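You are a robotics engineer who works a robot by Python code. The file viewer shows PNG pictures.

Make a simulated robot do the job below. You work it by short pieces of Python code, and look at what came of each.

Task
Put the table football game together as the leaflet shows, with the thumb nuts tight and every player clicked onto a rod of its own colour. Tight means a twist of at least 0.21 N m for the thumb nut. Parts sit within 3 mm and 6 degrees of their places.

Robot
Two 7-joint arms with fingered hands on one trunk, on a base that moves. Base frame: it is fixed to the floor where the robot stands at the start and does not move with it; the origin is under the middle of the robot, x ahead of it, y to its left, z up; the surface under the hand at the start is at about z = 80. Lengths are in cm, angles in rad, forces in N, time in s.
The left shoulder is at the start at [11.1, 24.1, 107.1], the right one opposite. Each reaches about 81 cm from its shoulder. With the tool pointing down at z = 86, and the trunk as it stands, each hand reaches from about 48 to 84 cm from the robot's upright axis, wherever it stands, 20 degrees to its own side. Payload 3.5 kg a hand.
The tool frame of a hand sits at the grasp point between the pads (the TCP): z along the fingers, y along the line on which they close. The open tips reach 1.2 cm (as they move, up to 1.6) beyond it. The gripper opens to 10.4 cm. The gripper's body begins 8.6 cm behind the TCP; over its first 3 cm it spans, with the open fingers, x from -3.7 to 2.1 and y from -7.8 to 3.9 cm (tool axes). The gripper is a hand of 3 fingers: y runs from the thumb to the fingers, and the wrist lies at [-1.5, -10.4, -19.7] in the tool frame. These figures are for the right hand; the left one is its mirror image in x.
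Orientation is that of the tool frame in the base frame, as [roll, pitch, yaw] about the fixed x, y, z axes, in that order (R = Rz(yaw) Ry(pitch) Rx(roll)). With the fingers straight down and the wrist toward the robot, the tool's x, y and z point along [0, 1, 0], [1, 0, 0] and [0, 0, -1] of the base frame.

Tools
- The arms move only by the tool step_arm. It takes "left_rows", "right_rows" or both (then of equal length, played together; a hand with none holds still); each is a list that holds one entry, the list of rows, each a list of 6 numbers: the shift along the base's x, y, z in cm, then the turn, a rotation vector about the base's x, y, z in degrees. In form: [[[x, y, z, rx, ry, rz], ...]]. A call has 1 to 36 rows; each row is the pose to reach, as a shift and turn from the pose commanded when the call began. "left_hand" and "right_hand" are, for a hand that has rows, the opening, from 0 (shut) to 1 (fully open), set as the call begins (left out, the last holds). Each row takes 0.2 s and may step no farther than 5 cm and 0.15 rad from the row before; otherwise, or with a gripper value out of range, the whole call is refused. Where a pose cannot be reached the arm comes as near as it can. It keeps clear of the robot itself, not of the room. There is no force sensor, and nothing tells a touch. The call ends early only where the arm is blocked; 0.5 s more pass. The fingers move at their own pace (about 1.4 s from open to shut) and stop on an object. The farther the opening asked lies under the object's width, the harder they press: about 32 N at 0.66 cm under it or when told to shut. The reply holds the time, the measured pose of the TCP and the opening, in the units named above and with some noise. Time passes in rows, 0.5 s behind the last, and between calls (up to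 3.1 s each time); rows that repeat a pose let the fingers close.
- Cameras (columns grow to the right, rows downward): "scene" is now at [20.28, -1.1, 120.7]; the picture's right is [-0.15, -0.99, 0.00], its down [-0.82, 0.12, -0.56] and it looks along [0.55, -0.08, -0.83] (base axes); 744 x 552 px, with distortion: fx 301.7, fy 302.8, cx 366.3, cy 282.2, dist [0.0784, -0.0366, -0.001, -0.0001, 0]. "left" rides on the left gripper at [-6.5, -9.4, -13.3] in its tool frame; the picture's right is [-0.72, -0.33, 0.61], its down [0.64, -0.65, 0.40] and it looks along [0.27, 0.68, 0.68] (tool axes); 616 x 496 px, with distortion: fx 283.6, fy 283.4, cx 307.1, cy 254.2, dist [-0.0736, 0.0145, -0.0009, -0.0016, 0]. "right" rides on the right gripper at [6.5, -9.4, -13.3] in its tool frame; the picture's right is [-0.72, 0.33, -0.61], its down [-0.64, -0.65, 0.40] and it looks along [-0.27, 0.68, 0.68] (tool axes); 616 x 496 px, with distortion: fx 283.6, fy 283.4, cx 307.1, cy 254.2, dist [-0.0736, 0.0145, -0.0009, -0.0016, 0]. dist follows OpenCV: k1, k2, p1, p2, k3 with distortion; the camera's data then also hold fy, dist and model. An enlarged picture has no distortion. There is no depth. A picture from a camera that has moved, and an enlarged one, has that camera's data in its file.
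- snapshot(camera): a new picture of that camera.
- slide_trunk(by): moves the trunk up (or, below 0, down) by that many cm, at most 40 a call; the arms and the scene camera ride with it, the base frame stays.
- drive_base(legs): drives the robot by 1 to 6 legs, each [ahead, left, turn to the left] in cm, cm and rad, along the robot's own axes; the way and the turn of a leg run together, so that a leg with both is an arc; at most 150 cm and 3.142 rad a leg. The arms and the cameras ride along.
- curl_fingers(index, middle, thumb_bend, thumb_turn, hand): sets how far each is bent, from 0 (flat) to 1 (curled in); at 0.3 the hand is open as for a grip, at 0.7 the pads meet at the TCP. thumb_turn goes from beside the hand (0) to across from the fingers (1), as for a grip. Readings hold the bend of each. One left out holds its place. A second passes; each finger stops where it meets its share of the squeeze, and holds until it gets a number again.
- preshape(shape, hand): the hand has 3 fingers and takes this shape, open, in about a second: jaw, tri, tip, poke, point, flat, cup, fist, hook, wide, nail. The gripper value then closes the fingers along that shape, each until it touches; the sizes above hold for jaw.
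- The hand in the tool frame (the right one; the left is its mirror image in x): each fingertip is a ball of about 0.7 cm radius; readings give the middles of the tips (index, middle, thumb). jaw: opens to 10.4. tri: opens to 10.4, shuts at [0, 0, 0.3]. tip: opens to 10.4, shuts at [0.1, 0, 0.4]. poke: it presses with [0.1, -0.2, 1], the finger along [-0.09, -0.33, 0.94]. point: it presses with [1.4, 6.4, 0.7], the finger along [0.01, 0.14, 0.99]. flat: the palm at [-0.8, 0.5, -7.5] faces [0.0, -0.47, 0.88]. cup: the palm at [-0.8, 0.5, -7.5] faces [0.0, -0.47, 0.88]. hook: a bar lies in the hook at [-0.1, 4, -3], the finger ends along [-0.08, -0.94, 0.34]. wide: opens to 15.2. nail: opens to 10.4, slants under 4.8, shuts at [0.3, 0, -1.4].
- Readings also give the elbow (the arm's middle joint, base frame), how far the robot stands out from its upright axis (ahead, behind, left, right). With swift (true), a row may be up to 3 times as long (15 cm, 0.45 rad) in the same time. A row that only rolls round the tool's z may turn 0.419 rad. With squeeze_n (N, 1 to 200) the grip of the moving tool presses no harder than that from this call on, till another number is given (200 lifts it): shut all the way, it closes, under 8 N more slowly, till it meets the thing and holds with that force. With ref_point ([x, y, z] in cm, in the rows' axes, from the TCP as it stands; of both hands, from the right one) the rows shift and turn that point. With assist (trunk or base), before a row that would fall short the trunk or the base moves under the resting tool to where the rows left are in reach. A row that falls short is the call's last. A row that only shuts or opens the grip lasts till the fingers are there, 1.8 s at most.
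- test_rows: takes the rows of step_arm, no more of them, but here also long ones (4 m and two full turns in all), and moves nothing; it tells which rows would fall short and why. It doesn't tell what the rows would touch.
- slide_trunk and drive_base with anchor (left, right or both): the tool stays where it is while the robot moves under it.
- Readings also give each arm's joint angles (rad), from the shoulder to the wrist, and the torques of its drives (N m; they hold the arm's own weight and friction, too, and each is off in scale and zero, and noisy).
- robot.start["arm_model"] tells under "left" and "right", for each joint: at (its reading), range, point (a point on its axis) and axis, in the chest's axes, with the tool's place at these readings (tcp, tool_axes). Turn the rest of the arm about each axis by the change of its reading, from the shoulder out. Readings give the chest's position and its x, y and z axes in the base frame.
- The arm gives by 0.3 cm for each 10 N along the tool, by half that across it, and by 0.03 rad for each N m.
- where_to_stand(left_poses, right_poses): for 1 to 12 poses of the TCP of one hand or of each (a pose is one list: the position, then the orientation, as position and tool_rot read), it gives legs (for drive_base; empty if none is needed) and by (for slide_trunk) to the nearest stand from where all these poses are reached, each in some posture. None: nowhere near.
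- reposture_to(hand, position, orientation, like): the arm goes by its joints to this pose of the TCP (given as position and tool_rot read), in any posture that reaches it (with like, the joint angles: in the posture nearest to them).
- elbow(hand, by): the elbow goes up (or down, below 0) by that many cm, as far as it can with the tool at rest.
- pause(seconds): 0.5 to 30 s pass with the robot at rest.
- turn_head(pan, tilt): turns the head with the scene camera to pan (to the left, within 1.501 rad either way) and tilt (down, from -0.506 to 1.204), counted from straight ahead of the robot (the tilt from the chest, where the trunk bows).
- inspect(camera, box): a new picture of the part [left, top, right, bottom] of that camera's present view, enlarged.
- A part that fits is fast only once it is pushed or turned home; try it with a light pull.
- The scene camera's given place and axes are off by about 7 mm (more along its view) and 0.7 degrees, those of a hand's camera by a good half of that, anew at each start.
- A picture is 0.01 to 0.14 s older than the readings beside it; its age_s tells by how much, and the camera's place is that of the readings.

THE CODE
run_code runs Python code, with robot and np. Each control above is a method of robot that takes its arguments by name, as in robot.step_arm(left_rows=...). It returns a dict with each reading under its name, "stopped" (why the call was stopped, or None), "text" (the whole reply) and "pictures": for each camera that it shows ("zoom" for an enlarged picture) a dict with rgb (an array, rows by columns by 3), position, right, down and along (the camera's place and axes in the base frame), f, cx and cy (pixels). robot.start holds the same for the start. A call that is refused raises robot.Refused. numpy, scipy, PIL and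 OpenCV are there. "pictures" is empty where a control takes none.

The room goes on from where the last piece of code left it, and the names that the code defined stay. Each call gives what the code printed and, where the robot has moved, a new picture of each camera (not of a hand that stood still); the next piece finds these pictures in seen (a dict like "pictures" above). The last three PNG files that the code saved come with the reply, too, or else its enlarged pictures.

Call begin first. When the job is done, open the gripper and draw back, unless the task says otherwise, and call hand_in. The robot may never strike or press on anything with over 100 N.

Request:
begin()

```text
The code runs in /workdir/runs/start0.
time: 0.0
left_position: [51.2, 9.15, 115.12]
left_tool_rot: [-3.141, 0.0, 1.571]
left_gripper_width: 10.34
left_shape: jaw
left_bend: [0.3, 0.3, 0.3, 0.97]
left_fingertips: [[-0.64, 5.74, 0.34], [1.01, 5.8, 0.42], [0.03, -5.91, 0.23]]
left_joint angles: [2.182, 0.386, -1.035, 1.693, 1.328, -2.011, 1.178]
left_joint torques: [16.37, 0.16, 3.58, -1.98, -0.52, 0.34, 0.06]
left_elbow: [37.61, 33.08, 118.62]
right_position: [44.3, -35.33, 112.25]
right_tool_rot: [-3.14, -0.001, 1.57]
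right_gripper_width: 10.35
right_shape: jaw
right_bend: [0.3, 0.3, 0.3, 0.97]
right_fingertips: [[0.56, 5.73, 0.26], [-1.18, 5.94, 0.43], [-0.02, -5.95, 0.22]]
right_joint angles: [1.871, 1.175, -0.62, 2.005, 1.522, -2.011, 0.712]
right_joint torques: [7.65, -0.61, 3.53, -1.0, -0.33, 0.44, 0.1]
right_elbow: [24.07, -51.27, 109.9]
trunk travel left (down, up): [-17.0, 58.4]
robot x, y, heading: [0.03, -0.16, 0.005]
stands out: [58.8, 24.0, 40.3, 58.7]
chest position: [9.24, 0.05, 107.51]
chest axes: [[0.9669, 0.0, -0.255], [0.0, 1.0, 0.0], [0.255, 0.0, 0.9669]]
head pan, tilt: [-0.147, 0.981]
at 0 s; pictures: scene, right, left
```

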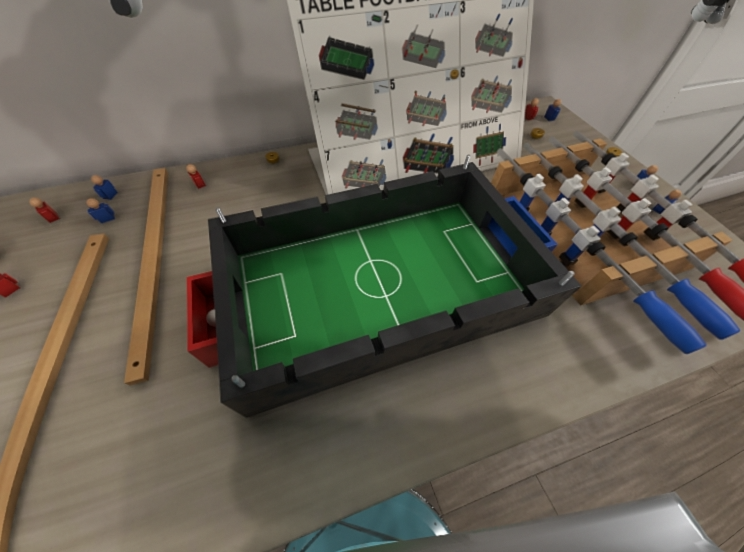

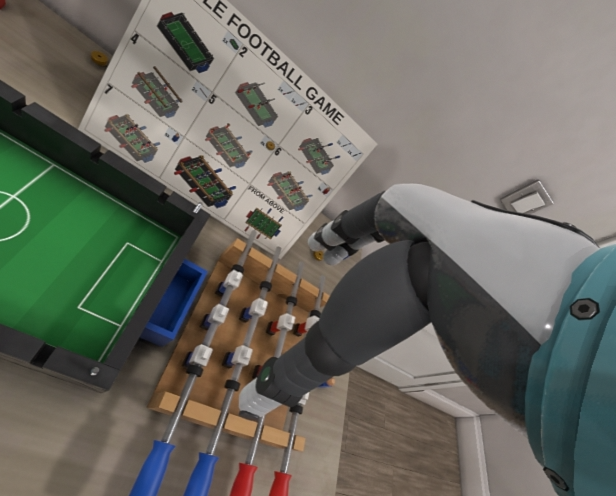

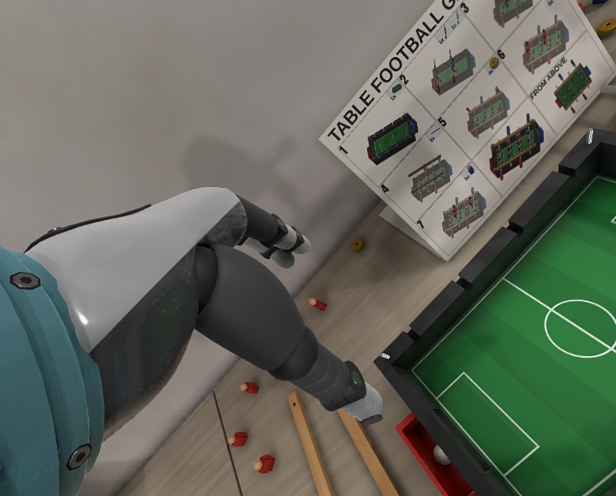

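```python
from PIL import Image
import cv2, json
def save(p,name):
    Image.fromarray(np.asarray(p['rgb']).astype(np.uint8)).save(name)
print(robot.start.keys())
print(robot.start['arm_model'])
r=robot.inspect(camera='scene',box=[290,0,540,190]); save(r['pictures']['zoom'],'a.png'); print(r['text'])
print({k:(v if k!='rgb' else v.shape) for k,v in r['pictures']['zoom'].items()})
r=robot.inspect(camera='scene',box=[295,10,415,100]); save(r['pictures']['zoom'],'b.png')
r=robot.inspect(camera='scene',box=[410,0,530,90]); save(r['pictures']['zoom'],'c.png')
```

```text
dict_keys(['stopped', 'text', 'time', 'left_position', 'left_tool_rot', 'left_gripper_width', 'left_shape', 'left_bend', 'left_fingertips', 'left_joint angles', 'left_joint torques', 'left_elbow', 'right_position', 'right_tool_rot', 'right_gripper_width', 'right_shape', 'right_bend', 'right_fingertips', 'right_joint angles', 'right_joint torques', 'right_elbow', 'trunk travel left (down, up)', 'robot x, y, heading', 'stands out', 'chest position', 'chest axes', 'head pan, tilt', 'pictures', 'arm_model'])
{'left': {'at': [2.18219, 0.38642, -1.03481, 1.69245, 1.32889, -2.0101, 1.17827], 'range': [[-1.15192, 2.96706], [-0.40143, 2.56563], [-2.56563, 2.56563], [0.03491, 2.51327], [-2.86234, 2.86234], [-2.00713, 2.00713], [-3.00197, 3.00197]], 'point': [[2.0, 17.35, 0.0], [2.0, 24.05, 0.0], [8.86, 27.46, 4.81], [24.8, 33.13, 17.77], [25.88, 26.48, 24.26], [23.62, 10.65, 34.4], [27.94, 10.65, 30.99]], 'axis': [[0.0, -1.0, 0.0], [-0.574, 0.0, 0.8189], [-0.7585, -0.3769, -0.5316], [0.6511, -0.473, -0.5936], [0.1196, 0.8363, -0.5351], [-0.5717, -0.3827, -0.7258], [-0.7855, -0.0002, 0.6189]], 'slides': [False, False, False, False, False, False, False], 'tcp': [38.75, 9.14, 17.98], 'tool_axes': [[-0.0002, 1.0, 0.0], [0.967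, 0.0002, 0.2549], [0.2549, 0.0001, -0.967]]}, 'right': {'at': [1.87134, 1.17461, -0.61924, 2.00626, 1.52245, -2.0101, 0.71209], 'range': [[-1.15192, 2.96706], [-0.40143, 2.56563], [-2.56563, 2.56563], [0.03491, 2.51327], [-2.86234, 2.86234], [-2.00713, 2.00713], [-3.00197, 3.00197]], 'point': [[2.0, -17.35, 0.0], [2.0, -24.05, 0.0], [5.34, -32.4, 1.03], [13.89, -51.23, 6.14], [15.98, -48.09, 14.7], [17.68, -36.88, 29.86], [22.0, -36.88, 26.46]], 'axis': [[0.0, -1.0, 0.0], [0.296, 0.0, -0.9552], [0.3686, -0.9225, 0.1142], [-0.8894, -0.3143, 0.332], [0.0897, 0.5922, 0.8008], [0.4048, -0.7563, 0.5139], [0.7855, -0.0001, -0.6188]], 'slides': [False, False, False, False, False, False, False], 'tcp': [32.8, -35.37, 13.45], 'tool_axes': [[-0.0005, 1.0, -0.0008], [0.967, 0.0007, 0.2549], [0.2549, -0.0007, -0.967]]}}
3.04 times; it has an f, cx and cy of its own
{'position': array([ 20.28,  -1.1 , 120.7 ]), 'right': array([-0.1465, -0.9892,  0.    ]), 'down': array([-0.8224,  0.1218, -0.5557]), 'along': array([ 0.5497, -0.0814, -0.8314]), 'f': 917.4, 'cx': 229.1, 'cy': 821.7, 'age_s': 0.047, 'rgb': (552, 744, 3)}
at 0 s; pictures: a.png, b.png, c.png
```

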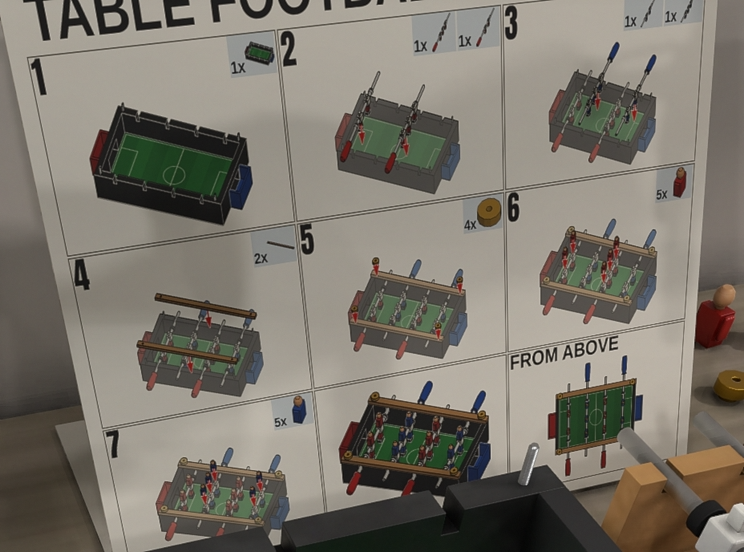

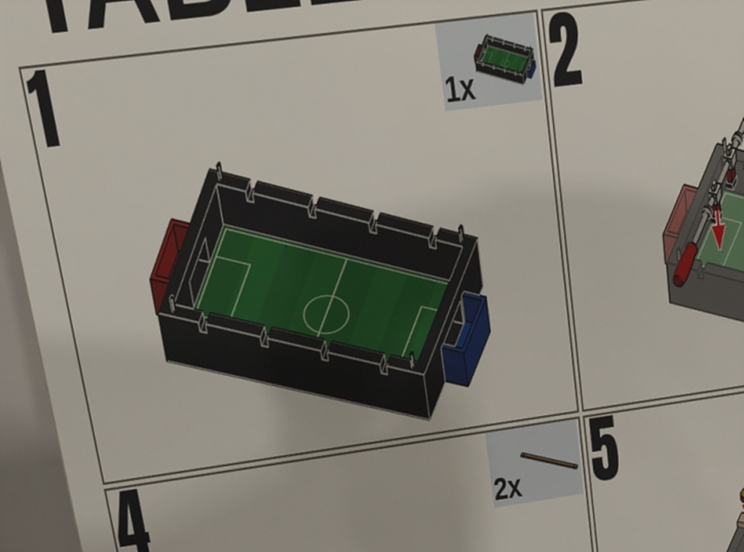

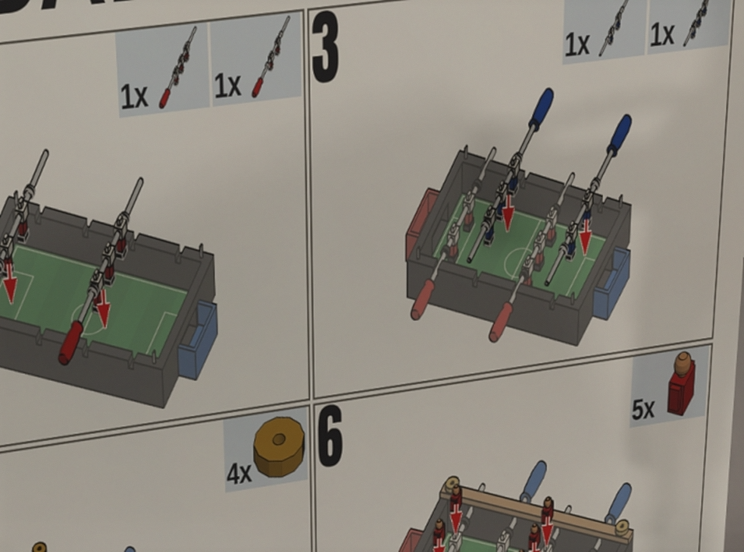

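```python
def zoom(cam,box,name=None):
    r=robot.inspect(camera=cam,box=[int(round(b)) for b in box]); p=r['pictures']['zoom']
    if name: save(p,name)
    return p
zoom('scene',[396,22,456,72],'a.png')
zoom('scene',[462,12,522,62],'b.png')
zoom('scene',[460,115,522,170],'c.png')
```

```text
at 0 s; pictures: a.png, b.png, c.png
```

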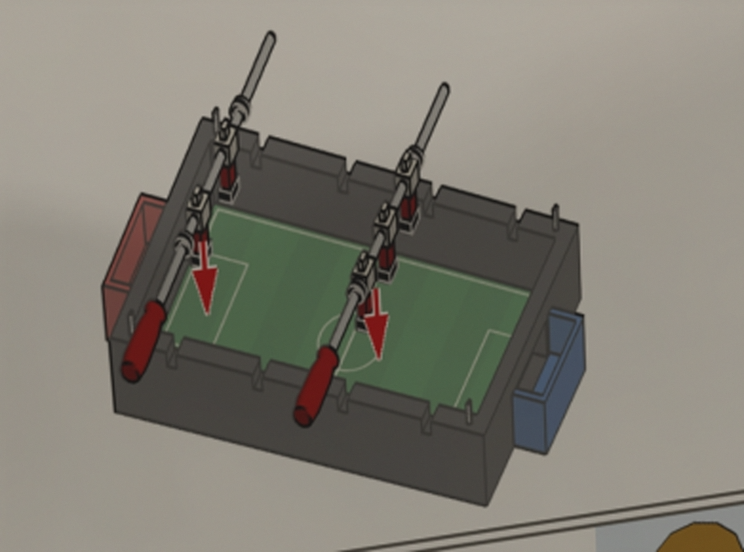

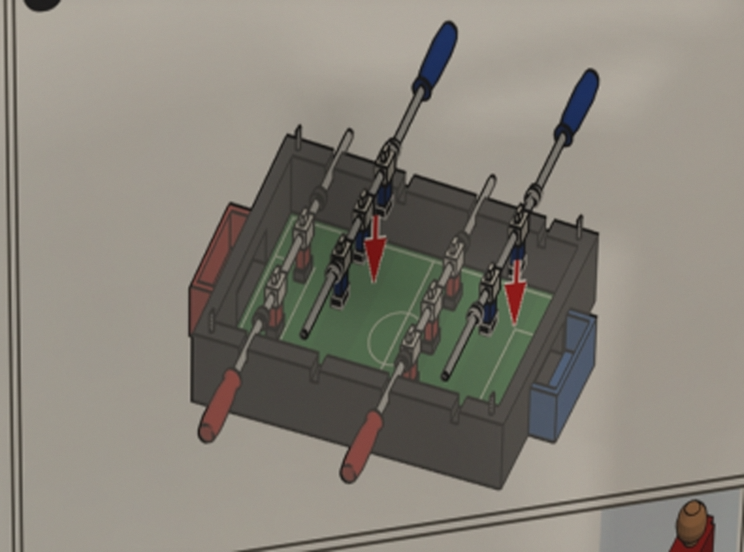

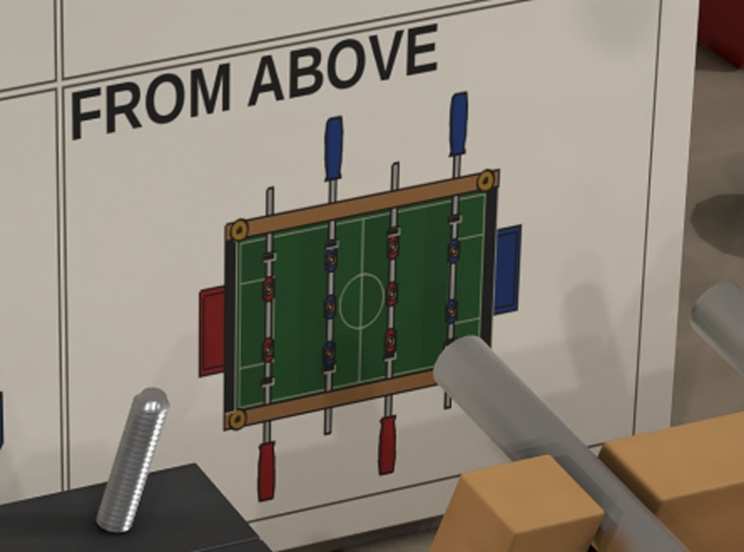

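```python
zoom('scene',[325,92,395,145],'a.png')
zoom('scene',[396,125,462,180],'b.png')
zoom('scene',[460,65,522,120],'c.png')
```

```text
at 0 s; pictures: a.png, b.png, c.png
```

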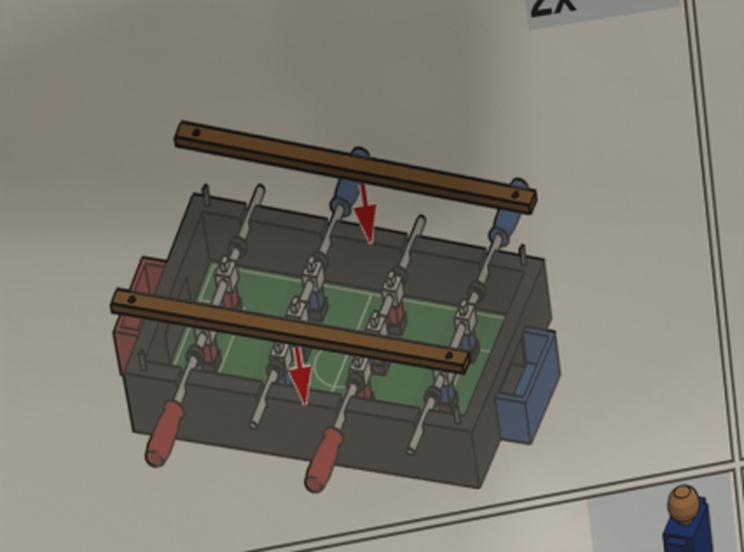

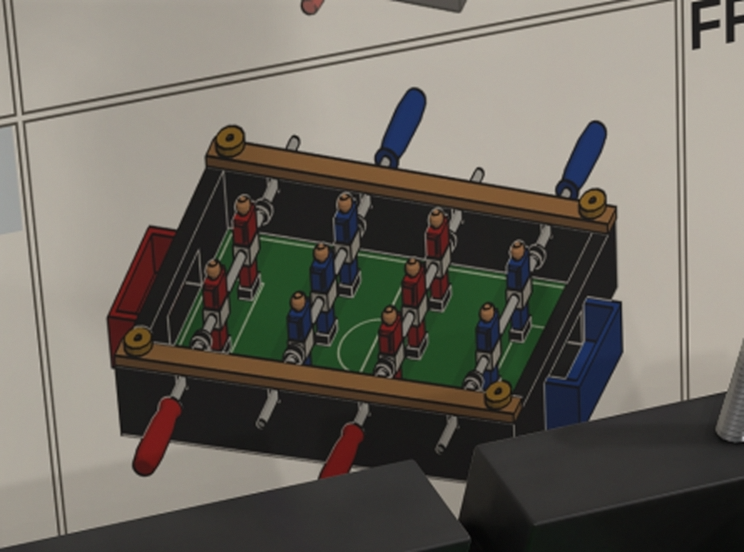

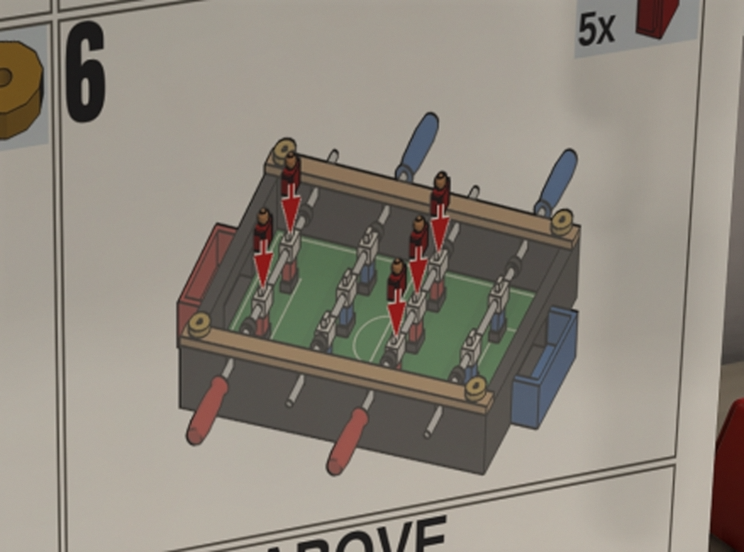

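```python
zoom('scene',[490,90,744,360],'a.png')
zoom('scene',[500,150,620,270],'b.png')
zoom('scene',[0,140,240,320],'c.png')
```

```text
at 0 s; pictures: a.png, b.png, c.png
```

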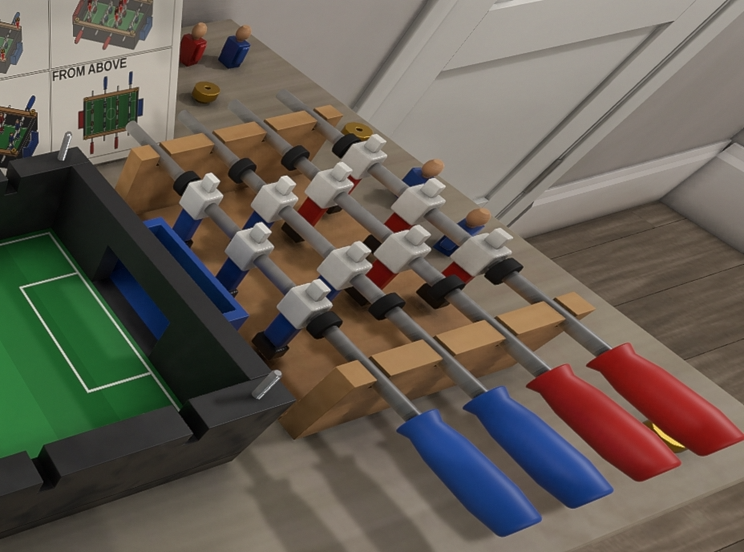

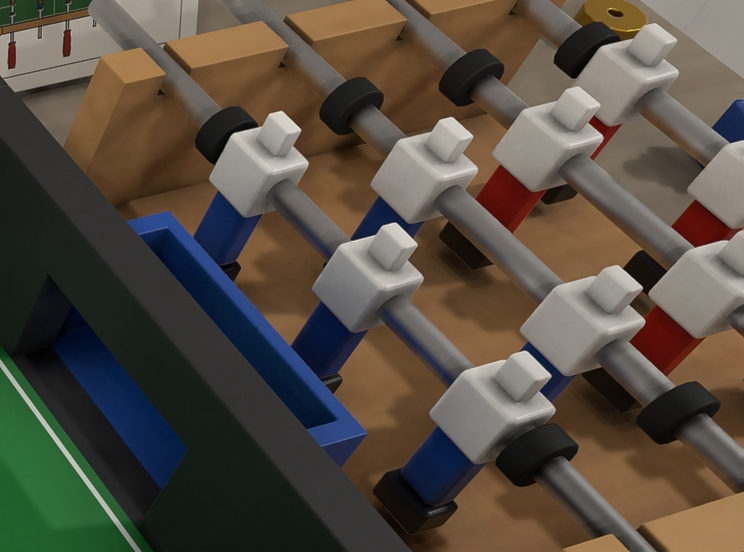

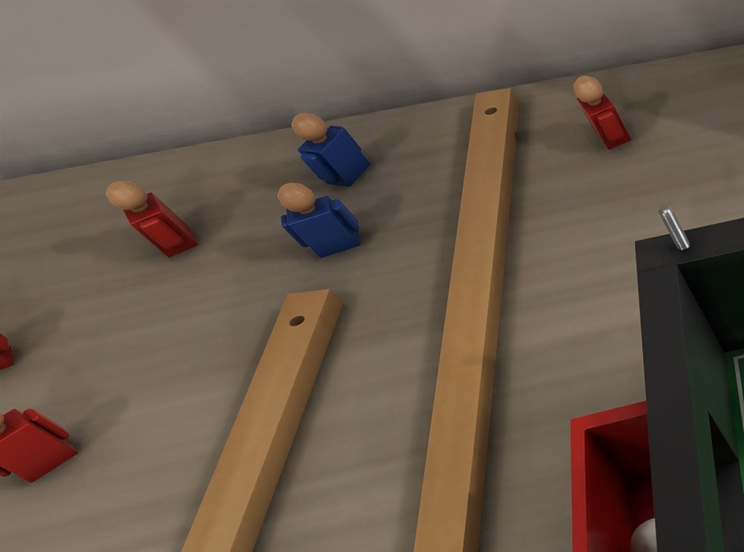

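```python
from scipy.spatial.transform import Rotation as Rot
np.set_printoptions(precision=2,suppress=True,linewidth=160)
print({k:(v if k!='rgb' else v.shape) for k,v in robot.start['pictures']['scene'].items()})
print({k:(v if k!='rgb' else v.shape) for k,v in robot.start['pictures']['left'].items()})
def camR(p): return np.array([p['right'],p['down'],p['along']],float).T
def Kd(p):
    K=np.array([[p['f'],0,p['cx']],[0,p.get('fy',p['f']),p['cy']],[0,0,1.]])
    d=np.array(p.get('dist',[0,0,0,0,0]),float)
    return K,d
def ray(p,u,v):
    K,d=Kd(p)
    xy=cv2.undistortPointsIter(np.array([[[u,v]]],float),K,d,None,None,(cv2.TERM_CRITERIA_COUNT|cv2.TERM_CRITERIA_EPS,50,1e-9))[0,0]
    w=camR(p)@np.array([xy[0],xy[1],1.]); return np.array(p['position'],float),w/np.linalg.norm(w)
def onz(p,u,v,z):
    o,w=ray(p,u,v); return o+w*(z-o[2])/w[2]
def proj(p,P):
    P=np.atleast_2d(np.array(P,float)); K,d=Kd(p)
    c=(P-np.array(p['position']))@camR(p)
    uv,_=cv2.projectPoints(c.reshape(-1,1,3),np.zeros(3),np.zeros(3),K,d)
    return uv.reshape(-1,2)
def tri(*obs):
    A=np.zeros((3,3));b=np.zeros(3);rs=[]
    for p,u,v in obs:
        o,w=ray(p,u,v);M=np.eye(3)-np.outer(w,w);A+=M;b+=M@o;rs.append((o,M))
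    X=np.linalg.solve(A,b)
    return X,[round(float(np.linalg.norm(M@(X-o))),2) for o,M in rs]
S0=robot.start['pictures']
r=robot.turn_head(pan=0.6,tilt=0.95); SL=r['pictures']['scene']; save(SL,'a.png')
r=robot.turn_head(pan=-0.7,tilt=0.95); SR=r['pictures']['scene']; save(SR,'b.png')
print(r['text'])
```

```text
{'position': array([ 20.28,  -1.1 , 120.7 ]), 'right': array([-0.15, -0.99,  0.  ]), 'down': array([-0.82,  0.12, -0.56]), 'along': array([ 0.55, -0.08, -0.83]), 'f': 301.7, 'cx': 366.3, 'cy': 282.2, 'fy': 302.8, 'dist': array([ 0.08, -0.04, -0.  , -0.  ,  0.  ]), 'model': 'radial', 'age_s': 0.047, 'rgb': (552, 744, 3)}
{'position': array([ 41.87,   2.74, 128.34]), 'right': array([-0.33, -0.72, -0.61]), 'down': array([-0.65,  0.64, -0.4 ]), 'along': array([ 0.68,  0.27, -0.68]), 'f': 283.6, 'cx': 307.1, 'cy': 254.2, 'fy': 283.4, 'dist': array([-0.07,  0.01, -0.  , -0.  ,  0.  ]), 'model': 'radial', 'age_s': 0.053, 'rgb': (496, 616, 3)}
Traceback (most recent call last):
  File "code5", line 29, in <module>
    r=robot.turn_head(pan=0.6,tilt=0.95); SL=r['pictures']['scene']; save(SL,'a.png')
                                             ~~~~~~~~~~~~~^^^^^^^^^
KeyError: 'scene'
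at 2 s; pictures: scene
```

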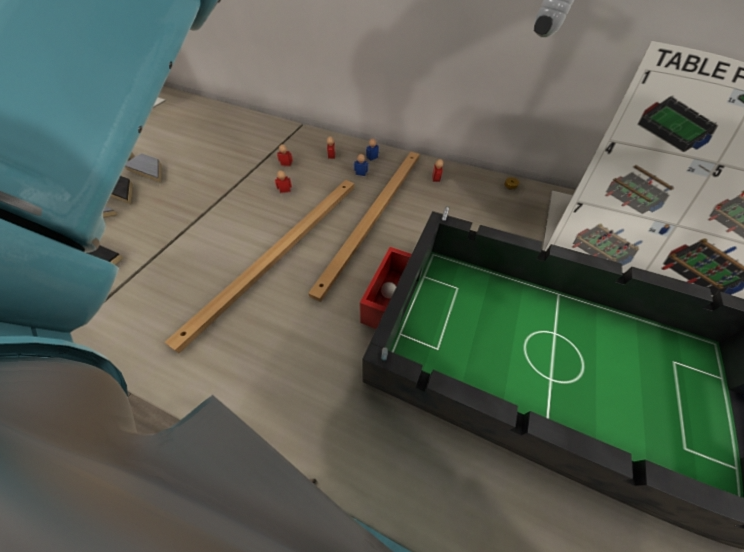

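```python
def snap(cam,name=None):
    r=robot.snapshot(camera=cam); p=r['pictures'][cam]
    if name: save(p,name)
    return p
SL=snap('scene')
r=robot.turn_head(pan=-0.7,tilt=0.95); SR=snap('scene','b.png')
print(r['text'])
zoom('scene',[300,60,600,290],'a.png')
```

```text
time: 3.4
left_position: [51.2, 9.15, 115.12]
left_tool_rot: [-3.141, 0.0, 1.571]
left_gripper_width: 10.34
left_shape: jaw
left_bend: [0.3, 0.3, 0.3, 0.97]
left_fingertips: [[-0.64, 5.74, 0.34], [1.01, 5.8, 0.42], [0.03, -5.91, 0.23]]
left_joint angles: [2.182, 0.386, -1.035, 1.693, 1.328, -2.011, 1.178]
left_joint torques: [16.42, 0.14, 3.52, -2.05, -0.55, 0.35, 0.05]
left_elbow: [37.61, 33.08, 118.62]
right_position: [44.3, -35.33, 112.25]
right_tool_rot: [-3.14, -0.001, 1.57]
right_gripper_width: 10.35
right_shape: jaw
right_bend: [0.3, 0.3, 0.3, 0.97]
right_fingertips: [[0.56, 5.73, 0.26], [-1.18, 5.94, 0.43], [-0.02, -5.95, 0.22]]
right_joint angles: [1.871, 1.175, -0.62, 2.005, 1.522, -2.011, 0.712]
right_joint torques: [7.66, -0.57, 3.54, -1.07, -0.34, 0.43, 0.08]
right_elbow: [24.07, -51.27, 109.9]
trunk travel left (down, up): [-17.0, 58.4]
robot x, y, heading: [0.03, -0.16, 0.005]
stands out: [58.8, 24.0, 40.3, 58.7]
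chest position: [9.24, 0.05, 107.51]
chest axes: [[0.9669, 0.0, -0.255], [0.0, 1.0, 0.0], [0.255, 0.0, 0.9669]]
head pan, tilt: [-0.7, 0.949]
at 3 s; pictures: scene, b.png, a.png
```

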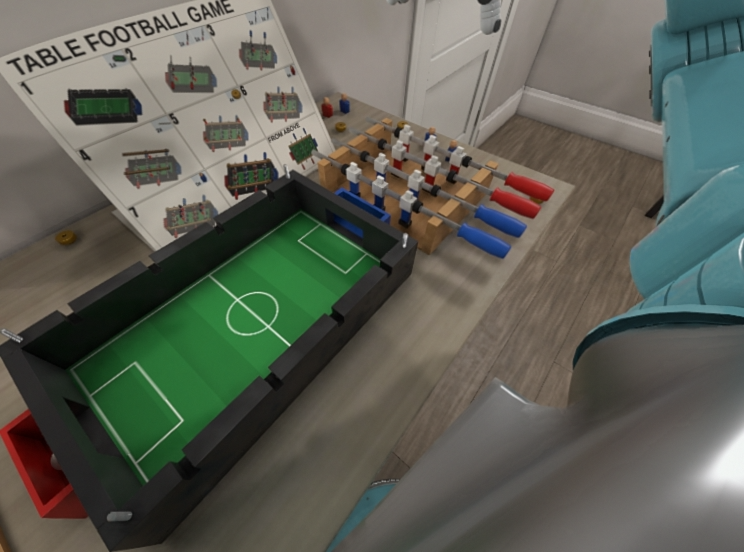

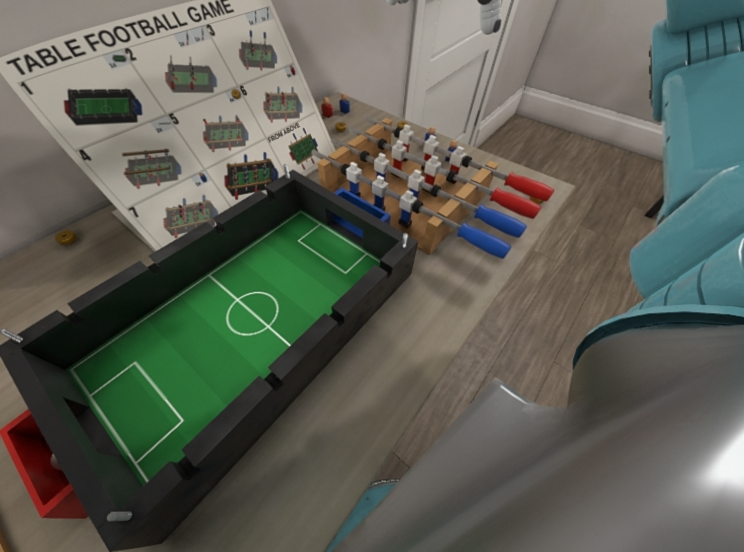

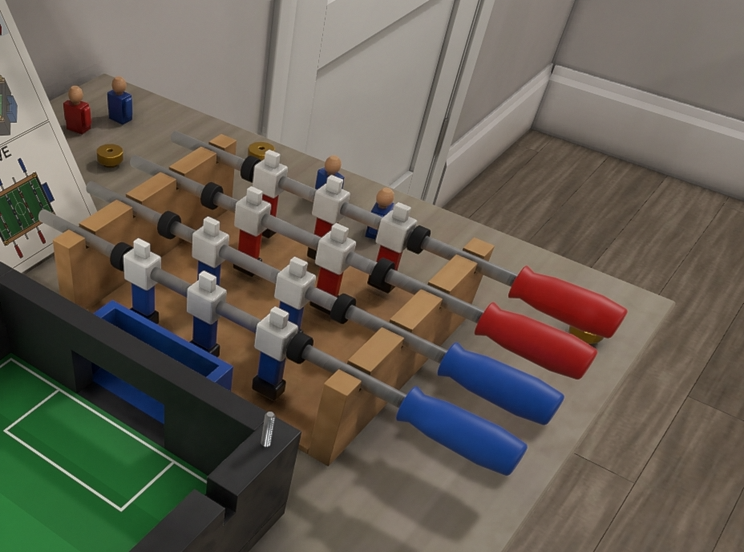

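```python
s,L,R=S0['scene'],S0['left'],S0['right']
print('far-left stud top',tri((s,219,210),(L,381,357)))
print('far-right stud top',tri((s,469,157),(L,592,131),(R,202,204)))
print('near-right stud top',tri((s,571,274),(R,96,370)))
print('centre',tri((s,378,278),(L,583,327)))
print('nut left',tri((s,272,156),(L,358,244),(R,100,57)))
print('red player',tri((s,191,169),(L,312,301)))
for n,(u,v) in dict(cabNL=(243,417),railA1=(136,379),railA2=(160,172),tableedge1=(430,482),tableedge2=(744,347),far1=(0,200),far2=(300,143),leafL=(325,192),leafL2=(309,149),leafR=(519,167),tabcorner=(551,96),rack=(583,304)).items(): print(n,onz(s,u,v,80))
print(onz(SR,574,185,80))
for uv in [(175,350),(348,183),(301,125),(108,298),(284,190),(285,164),(331,157),(361,174),(373,157),(438,179),(511,186)]: print(uv,onz(SL,*uv,80))
```

```text
far-left stud top (array([55.65, 14.85, 90.13]), [0.1, 0.1])
far-right stud top (array([ 62.97, -24.26,  90.18]), [0.49, 0.18, 0.61])
near-right stud top (array([ 38.55, -28.69,  89.98]), [0.46, 0.46])
centre (array([47.19, -7.17, 80.87]), [0.2, 0.2])
nut left (array([81.35, 10.07, 81.49]), [0.37, 0.24, 0.52])
red player (array([76.16, 24.77, 82.89]), [0.12, 0.12])
cabNL [29.75 12.82 80.  ]
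railA1 [36.63 26.73 80.  ]
railA2 [80.17 32.84 80.  ]
tableedge1 [19.96 -8.17 80.  ]
tableedge2 [ 28.92 -54.96  80.  ]
far1 [75.69 60.76 80.  ]
far2 [87.04  4.3  80.  ]
leafL [69.83 -0.07 80.  ]
leafL2 [84.51  2.39 80.  ]
leafR [ 71.19 -41.12  80.  ]
tabcorner [ 97.21 -60.79  80.  ]
rack [ 38.49 -36.78  80.  ]
[ 32.26 -72.82  80.  ]
(175, 350) [18.59 36.5  80.  ]
(348, 183) [62.81 38.91 80.  ]
(301, 125) [74.76 62.6  80.  ]
(108, 298) [18.28 52.3  80.  ]
(284, 190) [53.25 48.53 80.  ]
(285, 164) [60.1  54.58 80.  ]
(331, 157) [68.22 47.77 80.  ]
(361, 174) [66.96 38.39 80.  ]
(373, 157) [73.76 39.73 80.  ]
(438, 179) [74.84 23.51 80.  ]
(511, 186) [80.98  9.74 80.  ]
at 3 s; pictures: none, as the robot has not moved
```

```python
import time
AM=robot.start['arm_model']
def fk_chest(h,q,full=False):
    m=AM[h]; Rm=np.eye(3); t=np.zeros(3); pts=[];axs=[]
    for i in range(7):
        a=np.array(m['axis'][i],float);a/=np.linalg.norm(a);p=np.array(m['point'][i],float)
        pts.append(Rm@p+t);axs.append(Rm@a)
        Ri=Rot.from_rotvec(a*(q[i]-m['at'][i])).as_matrix()
        t=t+Rm@(p-Ri@p);Rm=Rm@Ri
    T=np.array(m['tool_axes'],float).T
    P=Rm@np.array(m['tcp'])+t
    if full: return P,Rm@T,np.array(pts),np.array(axs)
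    return P,Rm@T
ST=robot.start
def upd(r):
    global ST
    if 'left_position' in r: ST=r
    return r
def chest(st=None):
    st=st or ST
    return np.array(st['chest position'],float),np.array(st['chest axes'],float).T
def pose(h,st=None):
    st=st or ST
    return np.array(st[h+'_position'],float),Rot.from_euler('xyz',st[h+'_tool_rot']).as_matrix()
c,C=chest()
for h in('left','right'):
    P,Rr=fk_chest(h,ST[h+'_joint angles']);print(c+C@P,pose(h)[0],Rot.from_matrix(C@Rr@pose(h)[1].T).as_rotvec())
r=upd(robot.slide_trunk(by=15));print(r['text'])
upd(robot.turn_head(pan=-0.1,tilt=1.05))
```

```text
[ 51.29   9.19 115.  ] [ 51.2    9.15 115.12] [ 0. -0.  0.]
[ 44.39 -35.37 112.12] [ 44.3  -35.33 112.25] [-0.  0. -0.]
time: 5.9
left_position: [51.34, 9.15, 130.04]
left_tool_rot: [-3.136, -0.001, 1.571]
left_gripper_width: 10.34
left_shape: jaw
left_bend: [0.3, 0.3, 0.3, 0.97]
left_fingertips: [[-0.64, 5.74, 0.34], [1.01, 5.8, 0.42], [0.03, -5.91, 0.23]]
left_joint angles: [1.948, 0.295, -0.948, 1.496, 1.127, -2.012, 0.984]
left_joint torques: [18.91, -0.06, 3.62, -1.26, -0.37, 0.35, 0.0]
left_elbow: [34.34, 30.69, 131.56]
right_position: [44.48, -35.33, 127.09]
right_tool_rot: [3.136, 0.002, 1.568]
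right_gripper_width: 10.35
right_shape: jaw
right_bend: [0.3, 0.3, 0.3, 0.97]
right_fingertips: [[0.56, 5.73, 0.26], [-1.18, 5.94, 0.43], [-0.02, -5.95, 0.22]]
right_joint angles: [1.674, 1.038, -0.6, 1.862, 1.349, -2.014, 0.614]
right_joint torques: [9.98, -0.35, 3.88, -0.43, -0.25, 0.37, 0.1]
right_elbow: [22.71, -49.09, 124.35]
trunk travel left (down, up): [-32.0, 43.4]
robot x, y, heading: [0.04, -0.16, 0.005]
stands out: [58.9, 24.0, 38.0, 56.8]
chest position: [4.2, 0.08, 122.44]
chest axes: [[0.9934, 0.0, -0.1146], [0.0, 1.0, 0.0001], [0.1146, -0.0001, 0.9934]]
head pan, tilt: [-0.7, 0.949]
at 7 s; pictures: scene, right, left
```

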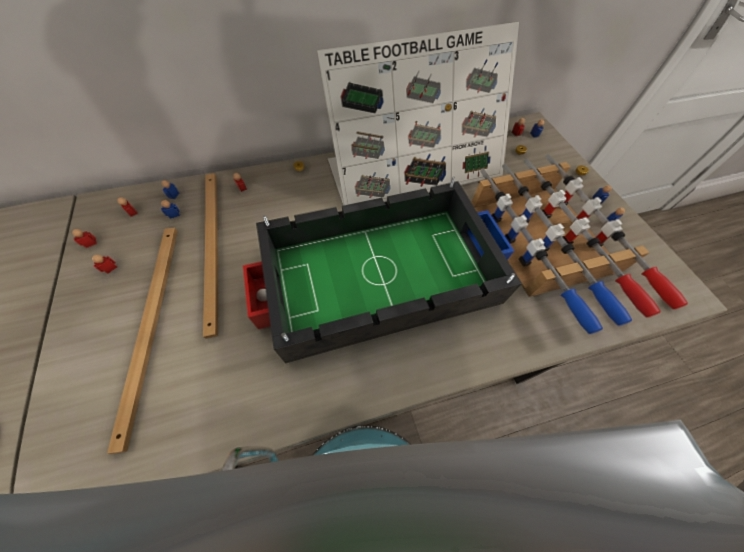

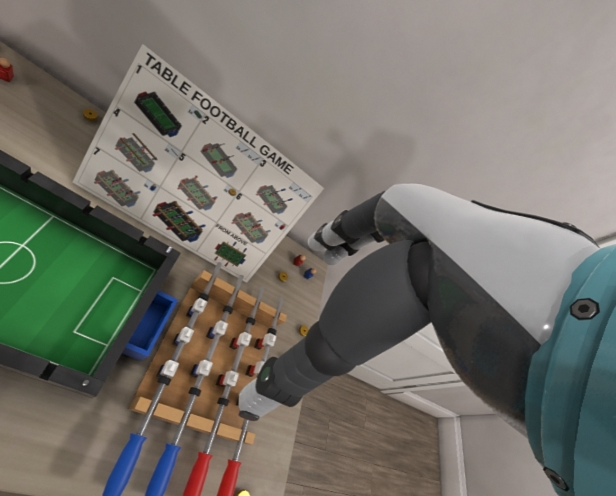

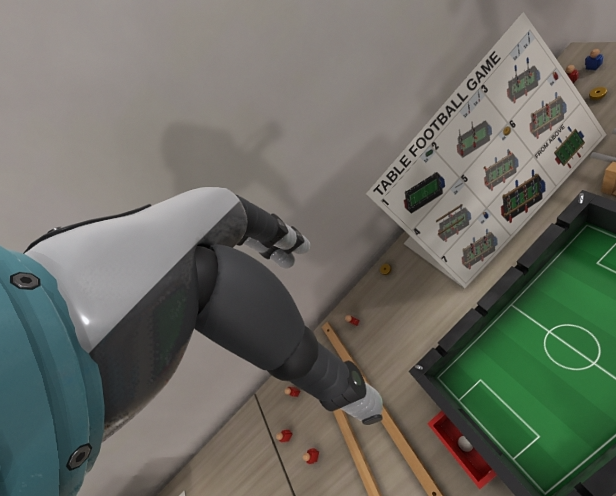

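```python
S1=seen
print(list(seen.keys()))
R0=np.array([[0,1,0],[1,0,0],[0,0,-1.]])
def Rz(d): return Rot.from_euler('z',d,degrees=True).as_matrix()
def Ry(d): return Rot.from_euler('y',d,degrees=True).as_matrix()
def Rx(d): return Rot.from_euler('x',d,degrees=True).as_matrix()
def down(yaw): return Rz(yaw)@R0
def rv(Ra,Rb): return Rot.from_matrix(Ra@Rb.T).as_rotvec()
from scipy.optimize import least_squares
def ik(h,P,Rt,c,C,q0=None,tries=6,seed=0):
    rng=np.random.default_rng(seed); lo,hi=np.array(AM[h]['range']).T
    Pc=C.T@(np.array(P)-c);Rc=C.T@Rt
    best=None
    for k in range(tries):
        q=np.array(q0) if (k==0 and q0 is not None) else lo+(hi-lo)*rng.uniform(.2,.8,7)
        q=np.clip(q,lo+.02,hi-.02)
        for it in range(60):
            p,Rr,pts,axs=fk_chest(h,q,True)
            e=np.r_[(Pc-p)/20,rv(Rc,Rr)]
            if np.linalg.norm(e)<1e-4:break
            J=np.vstack([np.cross(axs,p-pts).T/20,axs.T])
            free=np.ones(7,bool)
            for _ in range(3):
                Jf=J*free
                dq=Jf.T@np.linalg.solve(Jf@Jf.T+1e-3*np.eye(6),e)
                bad=((q<=lo+.021)&(dq<0))|((q>=hi-.021)&(dq>0))
                if not bad.any():break
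                free&=~bad
            n=np.abs(dq).max()
            if n>.4:dq*=.4/n
            q=np.clip(q+dq,lo+.02,hi-.02)
        err=np.linalg.norm(e)
        if best is None or err<best[0]:best=(err,q)
        if err<1e-3:break
    return best
c,C=chest()
t0=time.time()
for nm,P in dict(rackblue=(52,-40,90),rackred=(55,-56,90),slot2=(46.5,-2,92),slot4=(50,-22,92),nearL=(31,10,90),nearR=(38.5,-28.7,90),farR=(63,-24,90),farL=(55.6,14.8,90)).items():
    for h in('right','left'):
        s_=''
        q=None
        for yaw in range(-180,181,20):
            e,qq=ik(h,P,down(yaw),c,C,q0=q,tries=3); 
            if e<2e-3:q=qq
            s_+='#' if e<2e-3 else '.'
        print(nm,h,s_[:9],s_[9],s_[10:])
print(time.time()-t0)
```

```text
['scene', 'right', 'left']
rackblue right .######## # #####....
rackblue left ......... . .........
rackred right ....##### # #........
rackred left ......... . .........
slot2 right ######### # #########
slot2 left .######## # #####....
slot4 right ######### # #########
slot4 left ......##. . .........
nearL right ##......# # #########
nearL left #######.. . ###.....#
nearR right ######### # #########
nearR left ......... . .........
farR right .....#### # ###......
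farR left ......... . .........
farL right ......... # ####.....
farL left ...###### # ######...
31.190849781036377
at 7 s; pictures: none, as the robot has not moved
```

```python
CAB=dict(x=47.19,y=-7.1,th=np.radians(10.6))
def cab2w(P,cab=None):
    cab=cab or CAB; P=np.array(P,float); Rm=Rz(np.degrees(cab['th']))
    return P@Rm.T+np.array([cab['x'],cab['y'],0])
def w2cab(P,cab=None):
    cab=cab or CAB; Rm=Rz(np.degrees(cab['th']))
    return (np.array(P,float)-np.array([cab['x'],cab['y'],0]))@Rm
def rect(p,z,u0,u1,v0,v1,ppc=18,grid=5,name=None):
    # top view in cabinet frame: up=+u, left=+v
    W=int((v1-v0)*ppc);H=int((u1-u0)*ppc)
    vv,uu=np.meshgrid(v1-(np.arange(W)+.5)/ppc,u1-(np.arange(H)+.5)/ppc)
    P=cab2w(np.c_[uu.ravel(),vv.ravel(),np.full(uu.size,z)])
    uv=projf(p,P).astype(np.float32).reshape(H,W,2)
    im=cv2.remap(np.asarray(p['rgb']).astype(np.uint8),uv[...,0],uv[...,1],cv2.INTER_CUBIC)
    if grid:
        for u in np.arange(np.ceil(u0/grid)*grid,u1,grid):
            y=int((u1-u)*ppc);cv2.line(im,(0,y),(8,y),(255,255,0),1);cv2.putText(im,'%g'%u,(10,y+4),0,.4,(255,255,0),1)
            for v in np.arange(np.ceil(v0/grid)*grid,v1,grid):
                x=int((v1-v)*ppc);cv2.drawMarker(im,(x,y),(255,255,0),cv2.MARKER_CROSS,5,1)
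        for v in np.arange(np.ceil(v0/grid)*grid,v1,grid):
            x=int((v1-v)*ppc);cv2.putText(im,'%g'%v,(x-8,12),0,.4,(255,255,0),1)
    if name: Image.fromarray(im).save(name)
    return im
def projf(p,P):
    K,d=Kd(p); c=(np.atleast_2d(P)-np.array(p['position']))@camR(p)
    zz=np.where(c[:,2]>1e-3,c[:,2],1e-3)
    x=c[:,0]/zz;y=c[:,1]/zz;r2=x*x+y*y
    bad=(c[:,2]<=1e-3)|(r2>3.2)
    k=1+d[0]*r2+d[1]*r2**2+d[4]*r2**3
    xd=x*k+2*d[2]*x*y+d[3]*(r2+2*x*x);yd=y*k+d[2]*(r2+2*y*y)+2*d[3]*x*y
    uv=np.c_[K[0,0]*xd+K[0,2],K[1,1]*yd+K[1,2]]
    uv[bad]=-1e4
    return uv
Z=zoom('scene',[235,165,525,375])
rect(Z,80.87,-14,14,-22,22,ppc=22,name='a.png')
Z2=zoom('scene',[320,10,520,210],'b.png')
s=S1['scene']
print('leaflet TL',tri((s,318,49),(S1['right'],144,44),(S1['left'],367,193)))
print('leaflet TR',tri((s,518,22),(S1['right'],324,189),(S1['left'],524,13)))
print('leaflet BL',tri((s,342,204),(S1['right'],73,181),(S1['left'],467,288)))
print('leaflet BR',tri((s,505,177),(S1['right'],248,282)))
```

```text
leaflet TL (array([ 80.17,   1.51, 106.8 ]), [0.23, 0.48, 0.27])
leaflet TR (array([ 87.85, -39.24, 106.25]), [0.35, 0.47, 0.14])
leaflet BL (array([65.39, -0.87, 82.22]), [0.68, 0.47, 0.63])
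leaflet BR (array([ 73.92, -42.57,  79.57]), [1.06, 1.06])
at 7 s; pictures: a.png, b.png
```

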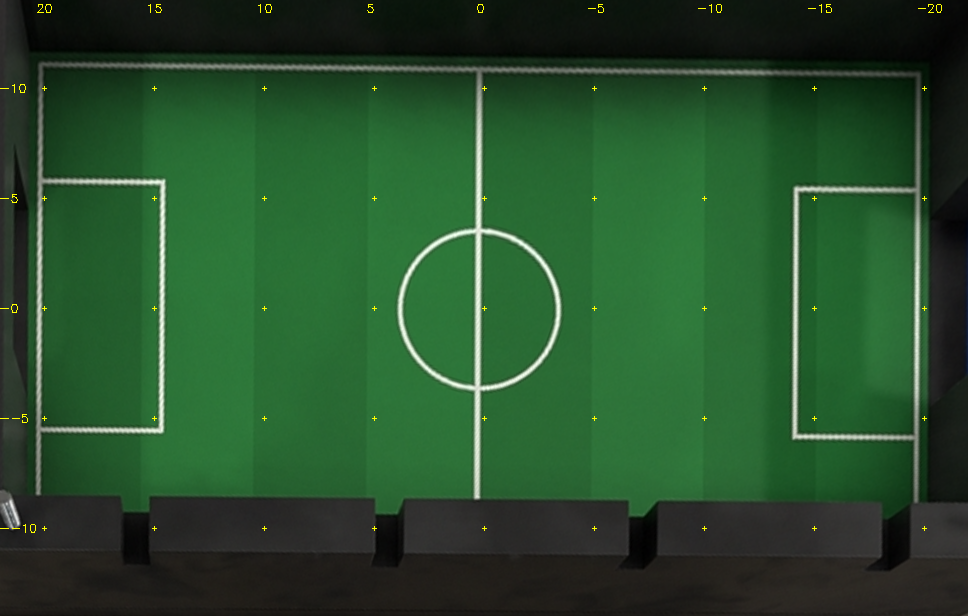

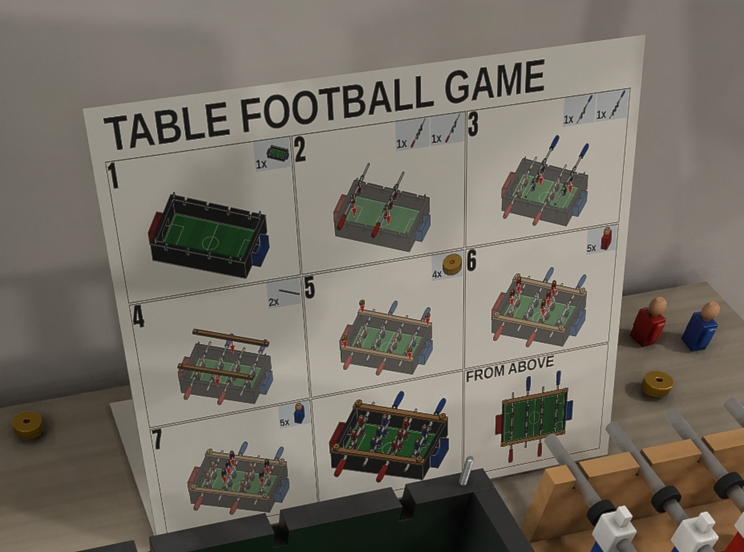

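```python
def mkrows(P0,Ra,way,sp=3.5,sa=0.11):
    rows=[];Pp,Rp=np.array(P0,float),Ra
    for P,Rb in way:
        P=np.array(P,float); w=rv(Rb,Rp)
        n=max(1,int(np.ceil(max(np.linalg.norm(P-Pp)/sp,np.linalg.norm(w)/sa)-1e-6)))
        for i in range(1,n+1):
            rows.append((Pp+(P-Pp)*i/n,Rot.from_rotvec(w*i/n).as_matrix()@Rp))
        Pp,Rp=P,Rb
    return rows
def rel(rows,P0,Ra): return [[[float(x) for x in np.r_[P-P0,np.degrees(rv(Rb,Ra))]] for P,Rb in rows]]
CMD={h:pose(h) for h in('left','right')}
def sync(h=None):
    for k in ([h] if h else ['left','right']): CMD[k]=pose(k)
def go(h,way,sp=3.5,sa=0.11,grip=None,hold=0,quiet=False,**kw):
    if isinstance(way,tuple): way=[way]
    P0,Ra=CMD[h]
    way=[(P,(Rb if Rb is not None else Ra)) for P,Rb in way]
    rows=mkrows(P0,Ra,way,sp,sa); rows+= [rows[-1]]*hold
    while rows:
        P0,Ra=CMD[h]
        n=min(36,len(rows))
        while n>1 and np.linalg.norm(rv(rows[n-1][1],Ra))>2.9: n-=1
        ch,rows=rows[:n],rows[n:]
        a={h+'_rows':rel(ch,P0,Ra)}
        if grip is not None:a[h+'_hand']=float(grip)
        c0=chest()[0]
        r=upd(robot.step_arm(**a,**kw))
        CMD[h]=ch[-1]
        P,Rm=pose(h)
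        if r['stopped'] or np.linalg.norm(P-ch[-1][0])>1.0:
            print('!!STOP',r['stopped'],r['text'][:400]); sync(h); return r
    if not quiet: print(h,'at',P,'err',P-CMD[h][0],np.degrees(rv(Rm,CMD[h][1])),'w',ST[h+'_gripper_width'])
    return r
def test(h,way,sp=12,sa=0.4):
    if isinstance(way,tuple): way=[way]
    P0,Ra=CMD[h]; rows=mkrows(P0,Ra,way,sp,sa)
    r=robot.test_rows(**{h+'_rows':rel(rows,P0,Ra)}); return r['text']
print(test('right',((45,-30,104),down(50))))
r=go('right',((45,-30,104),down(50)))
print(r['text']);print(r['pictures'].keys())
```

```text
every row is in reach
right fingertips at the last pose, as now bent (base frame): [[48.2, -25.2, 103.6], [49.6, -26.2, 103.5], [41.2, -34.5, 103.8]]
right at [ 45.01 -30.07 103.85] err [ 0.01 -0.07 -0.15] [-0.33  0.2   0.37] w 10.35
time: 9.3
left_position: [51.2, 9.13, 130.15]
left_tool_rot: [-3.137, -0.001, 1.571]
left_gripper_width: 10.34
left_shape: jaw
left_bend: [0.3, 0.3, 0.3, 0.97]
left_fingertips: [[-0.64, 5.74, 0.34], [1.01, 5.8, 0.42], [0.03, -5.91, 0.23]]
left_joint angles: [1.943, 0.298, -0.949, 1.501, 1.127, -2.011, 0.986]
left_joint torques: [18.44, 0.11, 3.47, -1.04, -0.46, 0.42, 0.07]
left_elbow: [34.17, 30.94, 131.41]
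right_position: [45.01, -30.07, 103.85]
right_tool_rot: [-3.135, 0.001, 2.45]
right_gripper_width: 10.35
right_shape: jaw
right_bend: [0.3, 0.3, 0.3, 0.97]
right_fingertips: [[0.56, 5.73, 0.26], [-1.18, 5.94, 0.43], [-0.02, -5.95, 0.22]]
right_joint angles: [1.065, 1.283, -0.798, 1.974, 1.655, -1.176, -0.281]
right_joint torques: [8.76, 4.63, 5.96, 0.57, 0.27, 0.42, 0.07]
right_elbow: [15.59, -52.5, 117.98]
right joints allow a turn about the tool's z of: [2.967, -2.793]
trunk travel left (down, up): [-32.0, 43.4]
robot x, y, heading: [0.03, -0.16, 0.005]
stands out: [58.8, 24.0, 38.1, 59.5]
chest position: [3.94, -0.05, 122.47]
chest axes: [[0.9936, 0.0, -0.1127], [0.0, 1.0, 0.0001], [0.1127, -0.0001, 0.9936]]
head pan, tilt: [-0.101, 1.049]
dict_keys([])
at 9 s; pictures: scene, right
```

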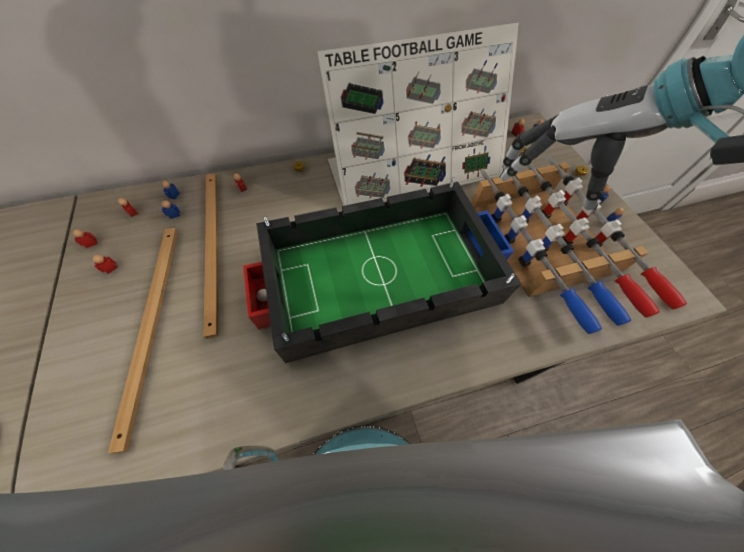

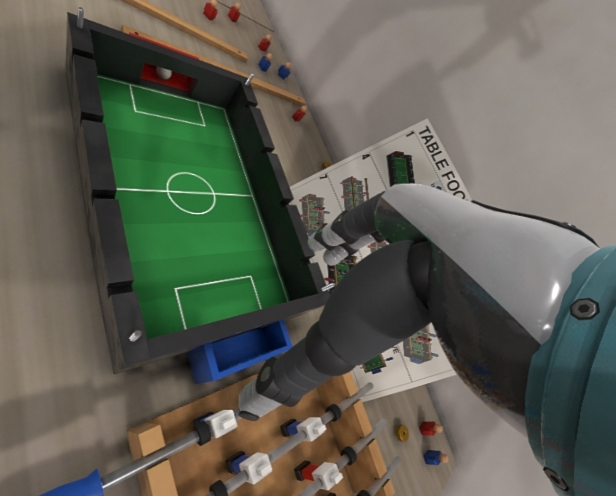

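```python
V=[]  # (cam, picture)
V.append(('right',seen['right'])); V.append(('scene',seen['scene'])); V.append(('scene',S0['scene'])); V.append(('scene',SL)); V.append(('scene',SR))
V.append(('right',S0['right']));V.append(('left',S0['left']));V.append(('right',S1['right']));V.append(('left',S1['left']))
def okrows(h,way):
    t=test(h,way); 
    if not t.startswith('every'): print('TEST:',t[:500]); return False
    return True
# left hand out of the way first
w=((42,35,118),down(-10))
if okrows('left',w): go('left',w)
for P,Rm in [((50,-22,100),down(95)),((55,-12,104),down(130)),((44,-20,98),down(45)),((40,-18,106),down(0)),((38,-12,100),down(-35)),((38,-4,101),down(-70)),((46,-14,112),Ry(15)@down(-20)),((44,-25,108),Rx(20)@down(40))]:
    if okrows('right',(P,Rm)):
        go('right',(P,Rm),hold=1); V.append(('right',snap('right')))
def sheet(ps,name,cols=3,w=400):
    ims=[cv2.resize(np.asarray(p['rgb'] if isinstance(p,dict) else p).astype(np.uint8),(w,int(w*0.78)),interpolation=cv2.INTER_AREA) for p in ps]
    while len(ims)%cols: ims.append(ims[0]*0)
    Image.fromarray(np.vstack([np.hstack(ims[i:i+cols]) for i in range(0,len(ims),cols)])).save(name)
sheet([p for c_,p in V[9:]],'a.png',4,300)
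```

```text
left at [ 42.09  34.88 117.89] err [ 0.09 -0.12 -0.11] [-0.28 -0.57 -0.13] w 10.34
right at [ 50.04 -22.14 100.08] err [ 0.04 -0.14  0.08] [-0.19 -0.13  0.19] w 10.35
right at [ 54.96 -12.11 104.04] err [-0.04 -0.11  0.04] [-0.43  0.01  0.14] w 10.35
right at [ 43.99 -20.16  97.93] err [-0.01 -0.16 -0.07] [-0.23 -0.02  0.1 ] w 10.35
right at [ 39.84 -18.03 106.19] err [-0.16 -0.03  0.19] [0.23 0.09 0.18] w 10.35
right at [ 37.81 -11.97 100.02] err [-0.19  0.03  0.02] [0.1  0.04 0.18] w 10.35
right at [ 37.88  -3.84 101.05] err [-0.12  0.16  0.05] [0.5  0.06 0.11] w 10.35
right at [ 46.   -14.17 111.9 ] err [ 0.   -0.17 -0.1 ] [0.29 0.02 0.06] w 10.35
right at [ 43.95 -24.93 107.85] err [-0.05  0.07 -0.15] [-0.29  0.06  0.54] w 10.35
at 30 s; pictures: scene, right, left, a.png
```

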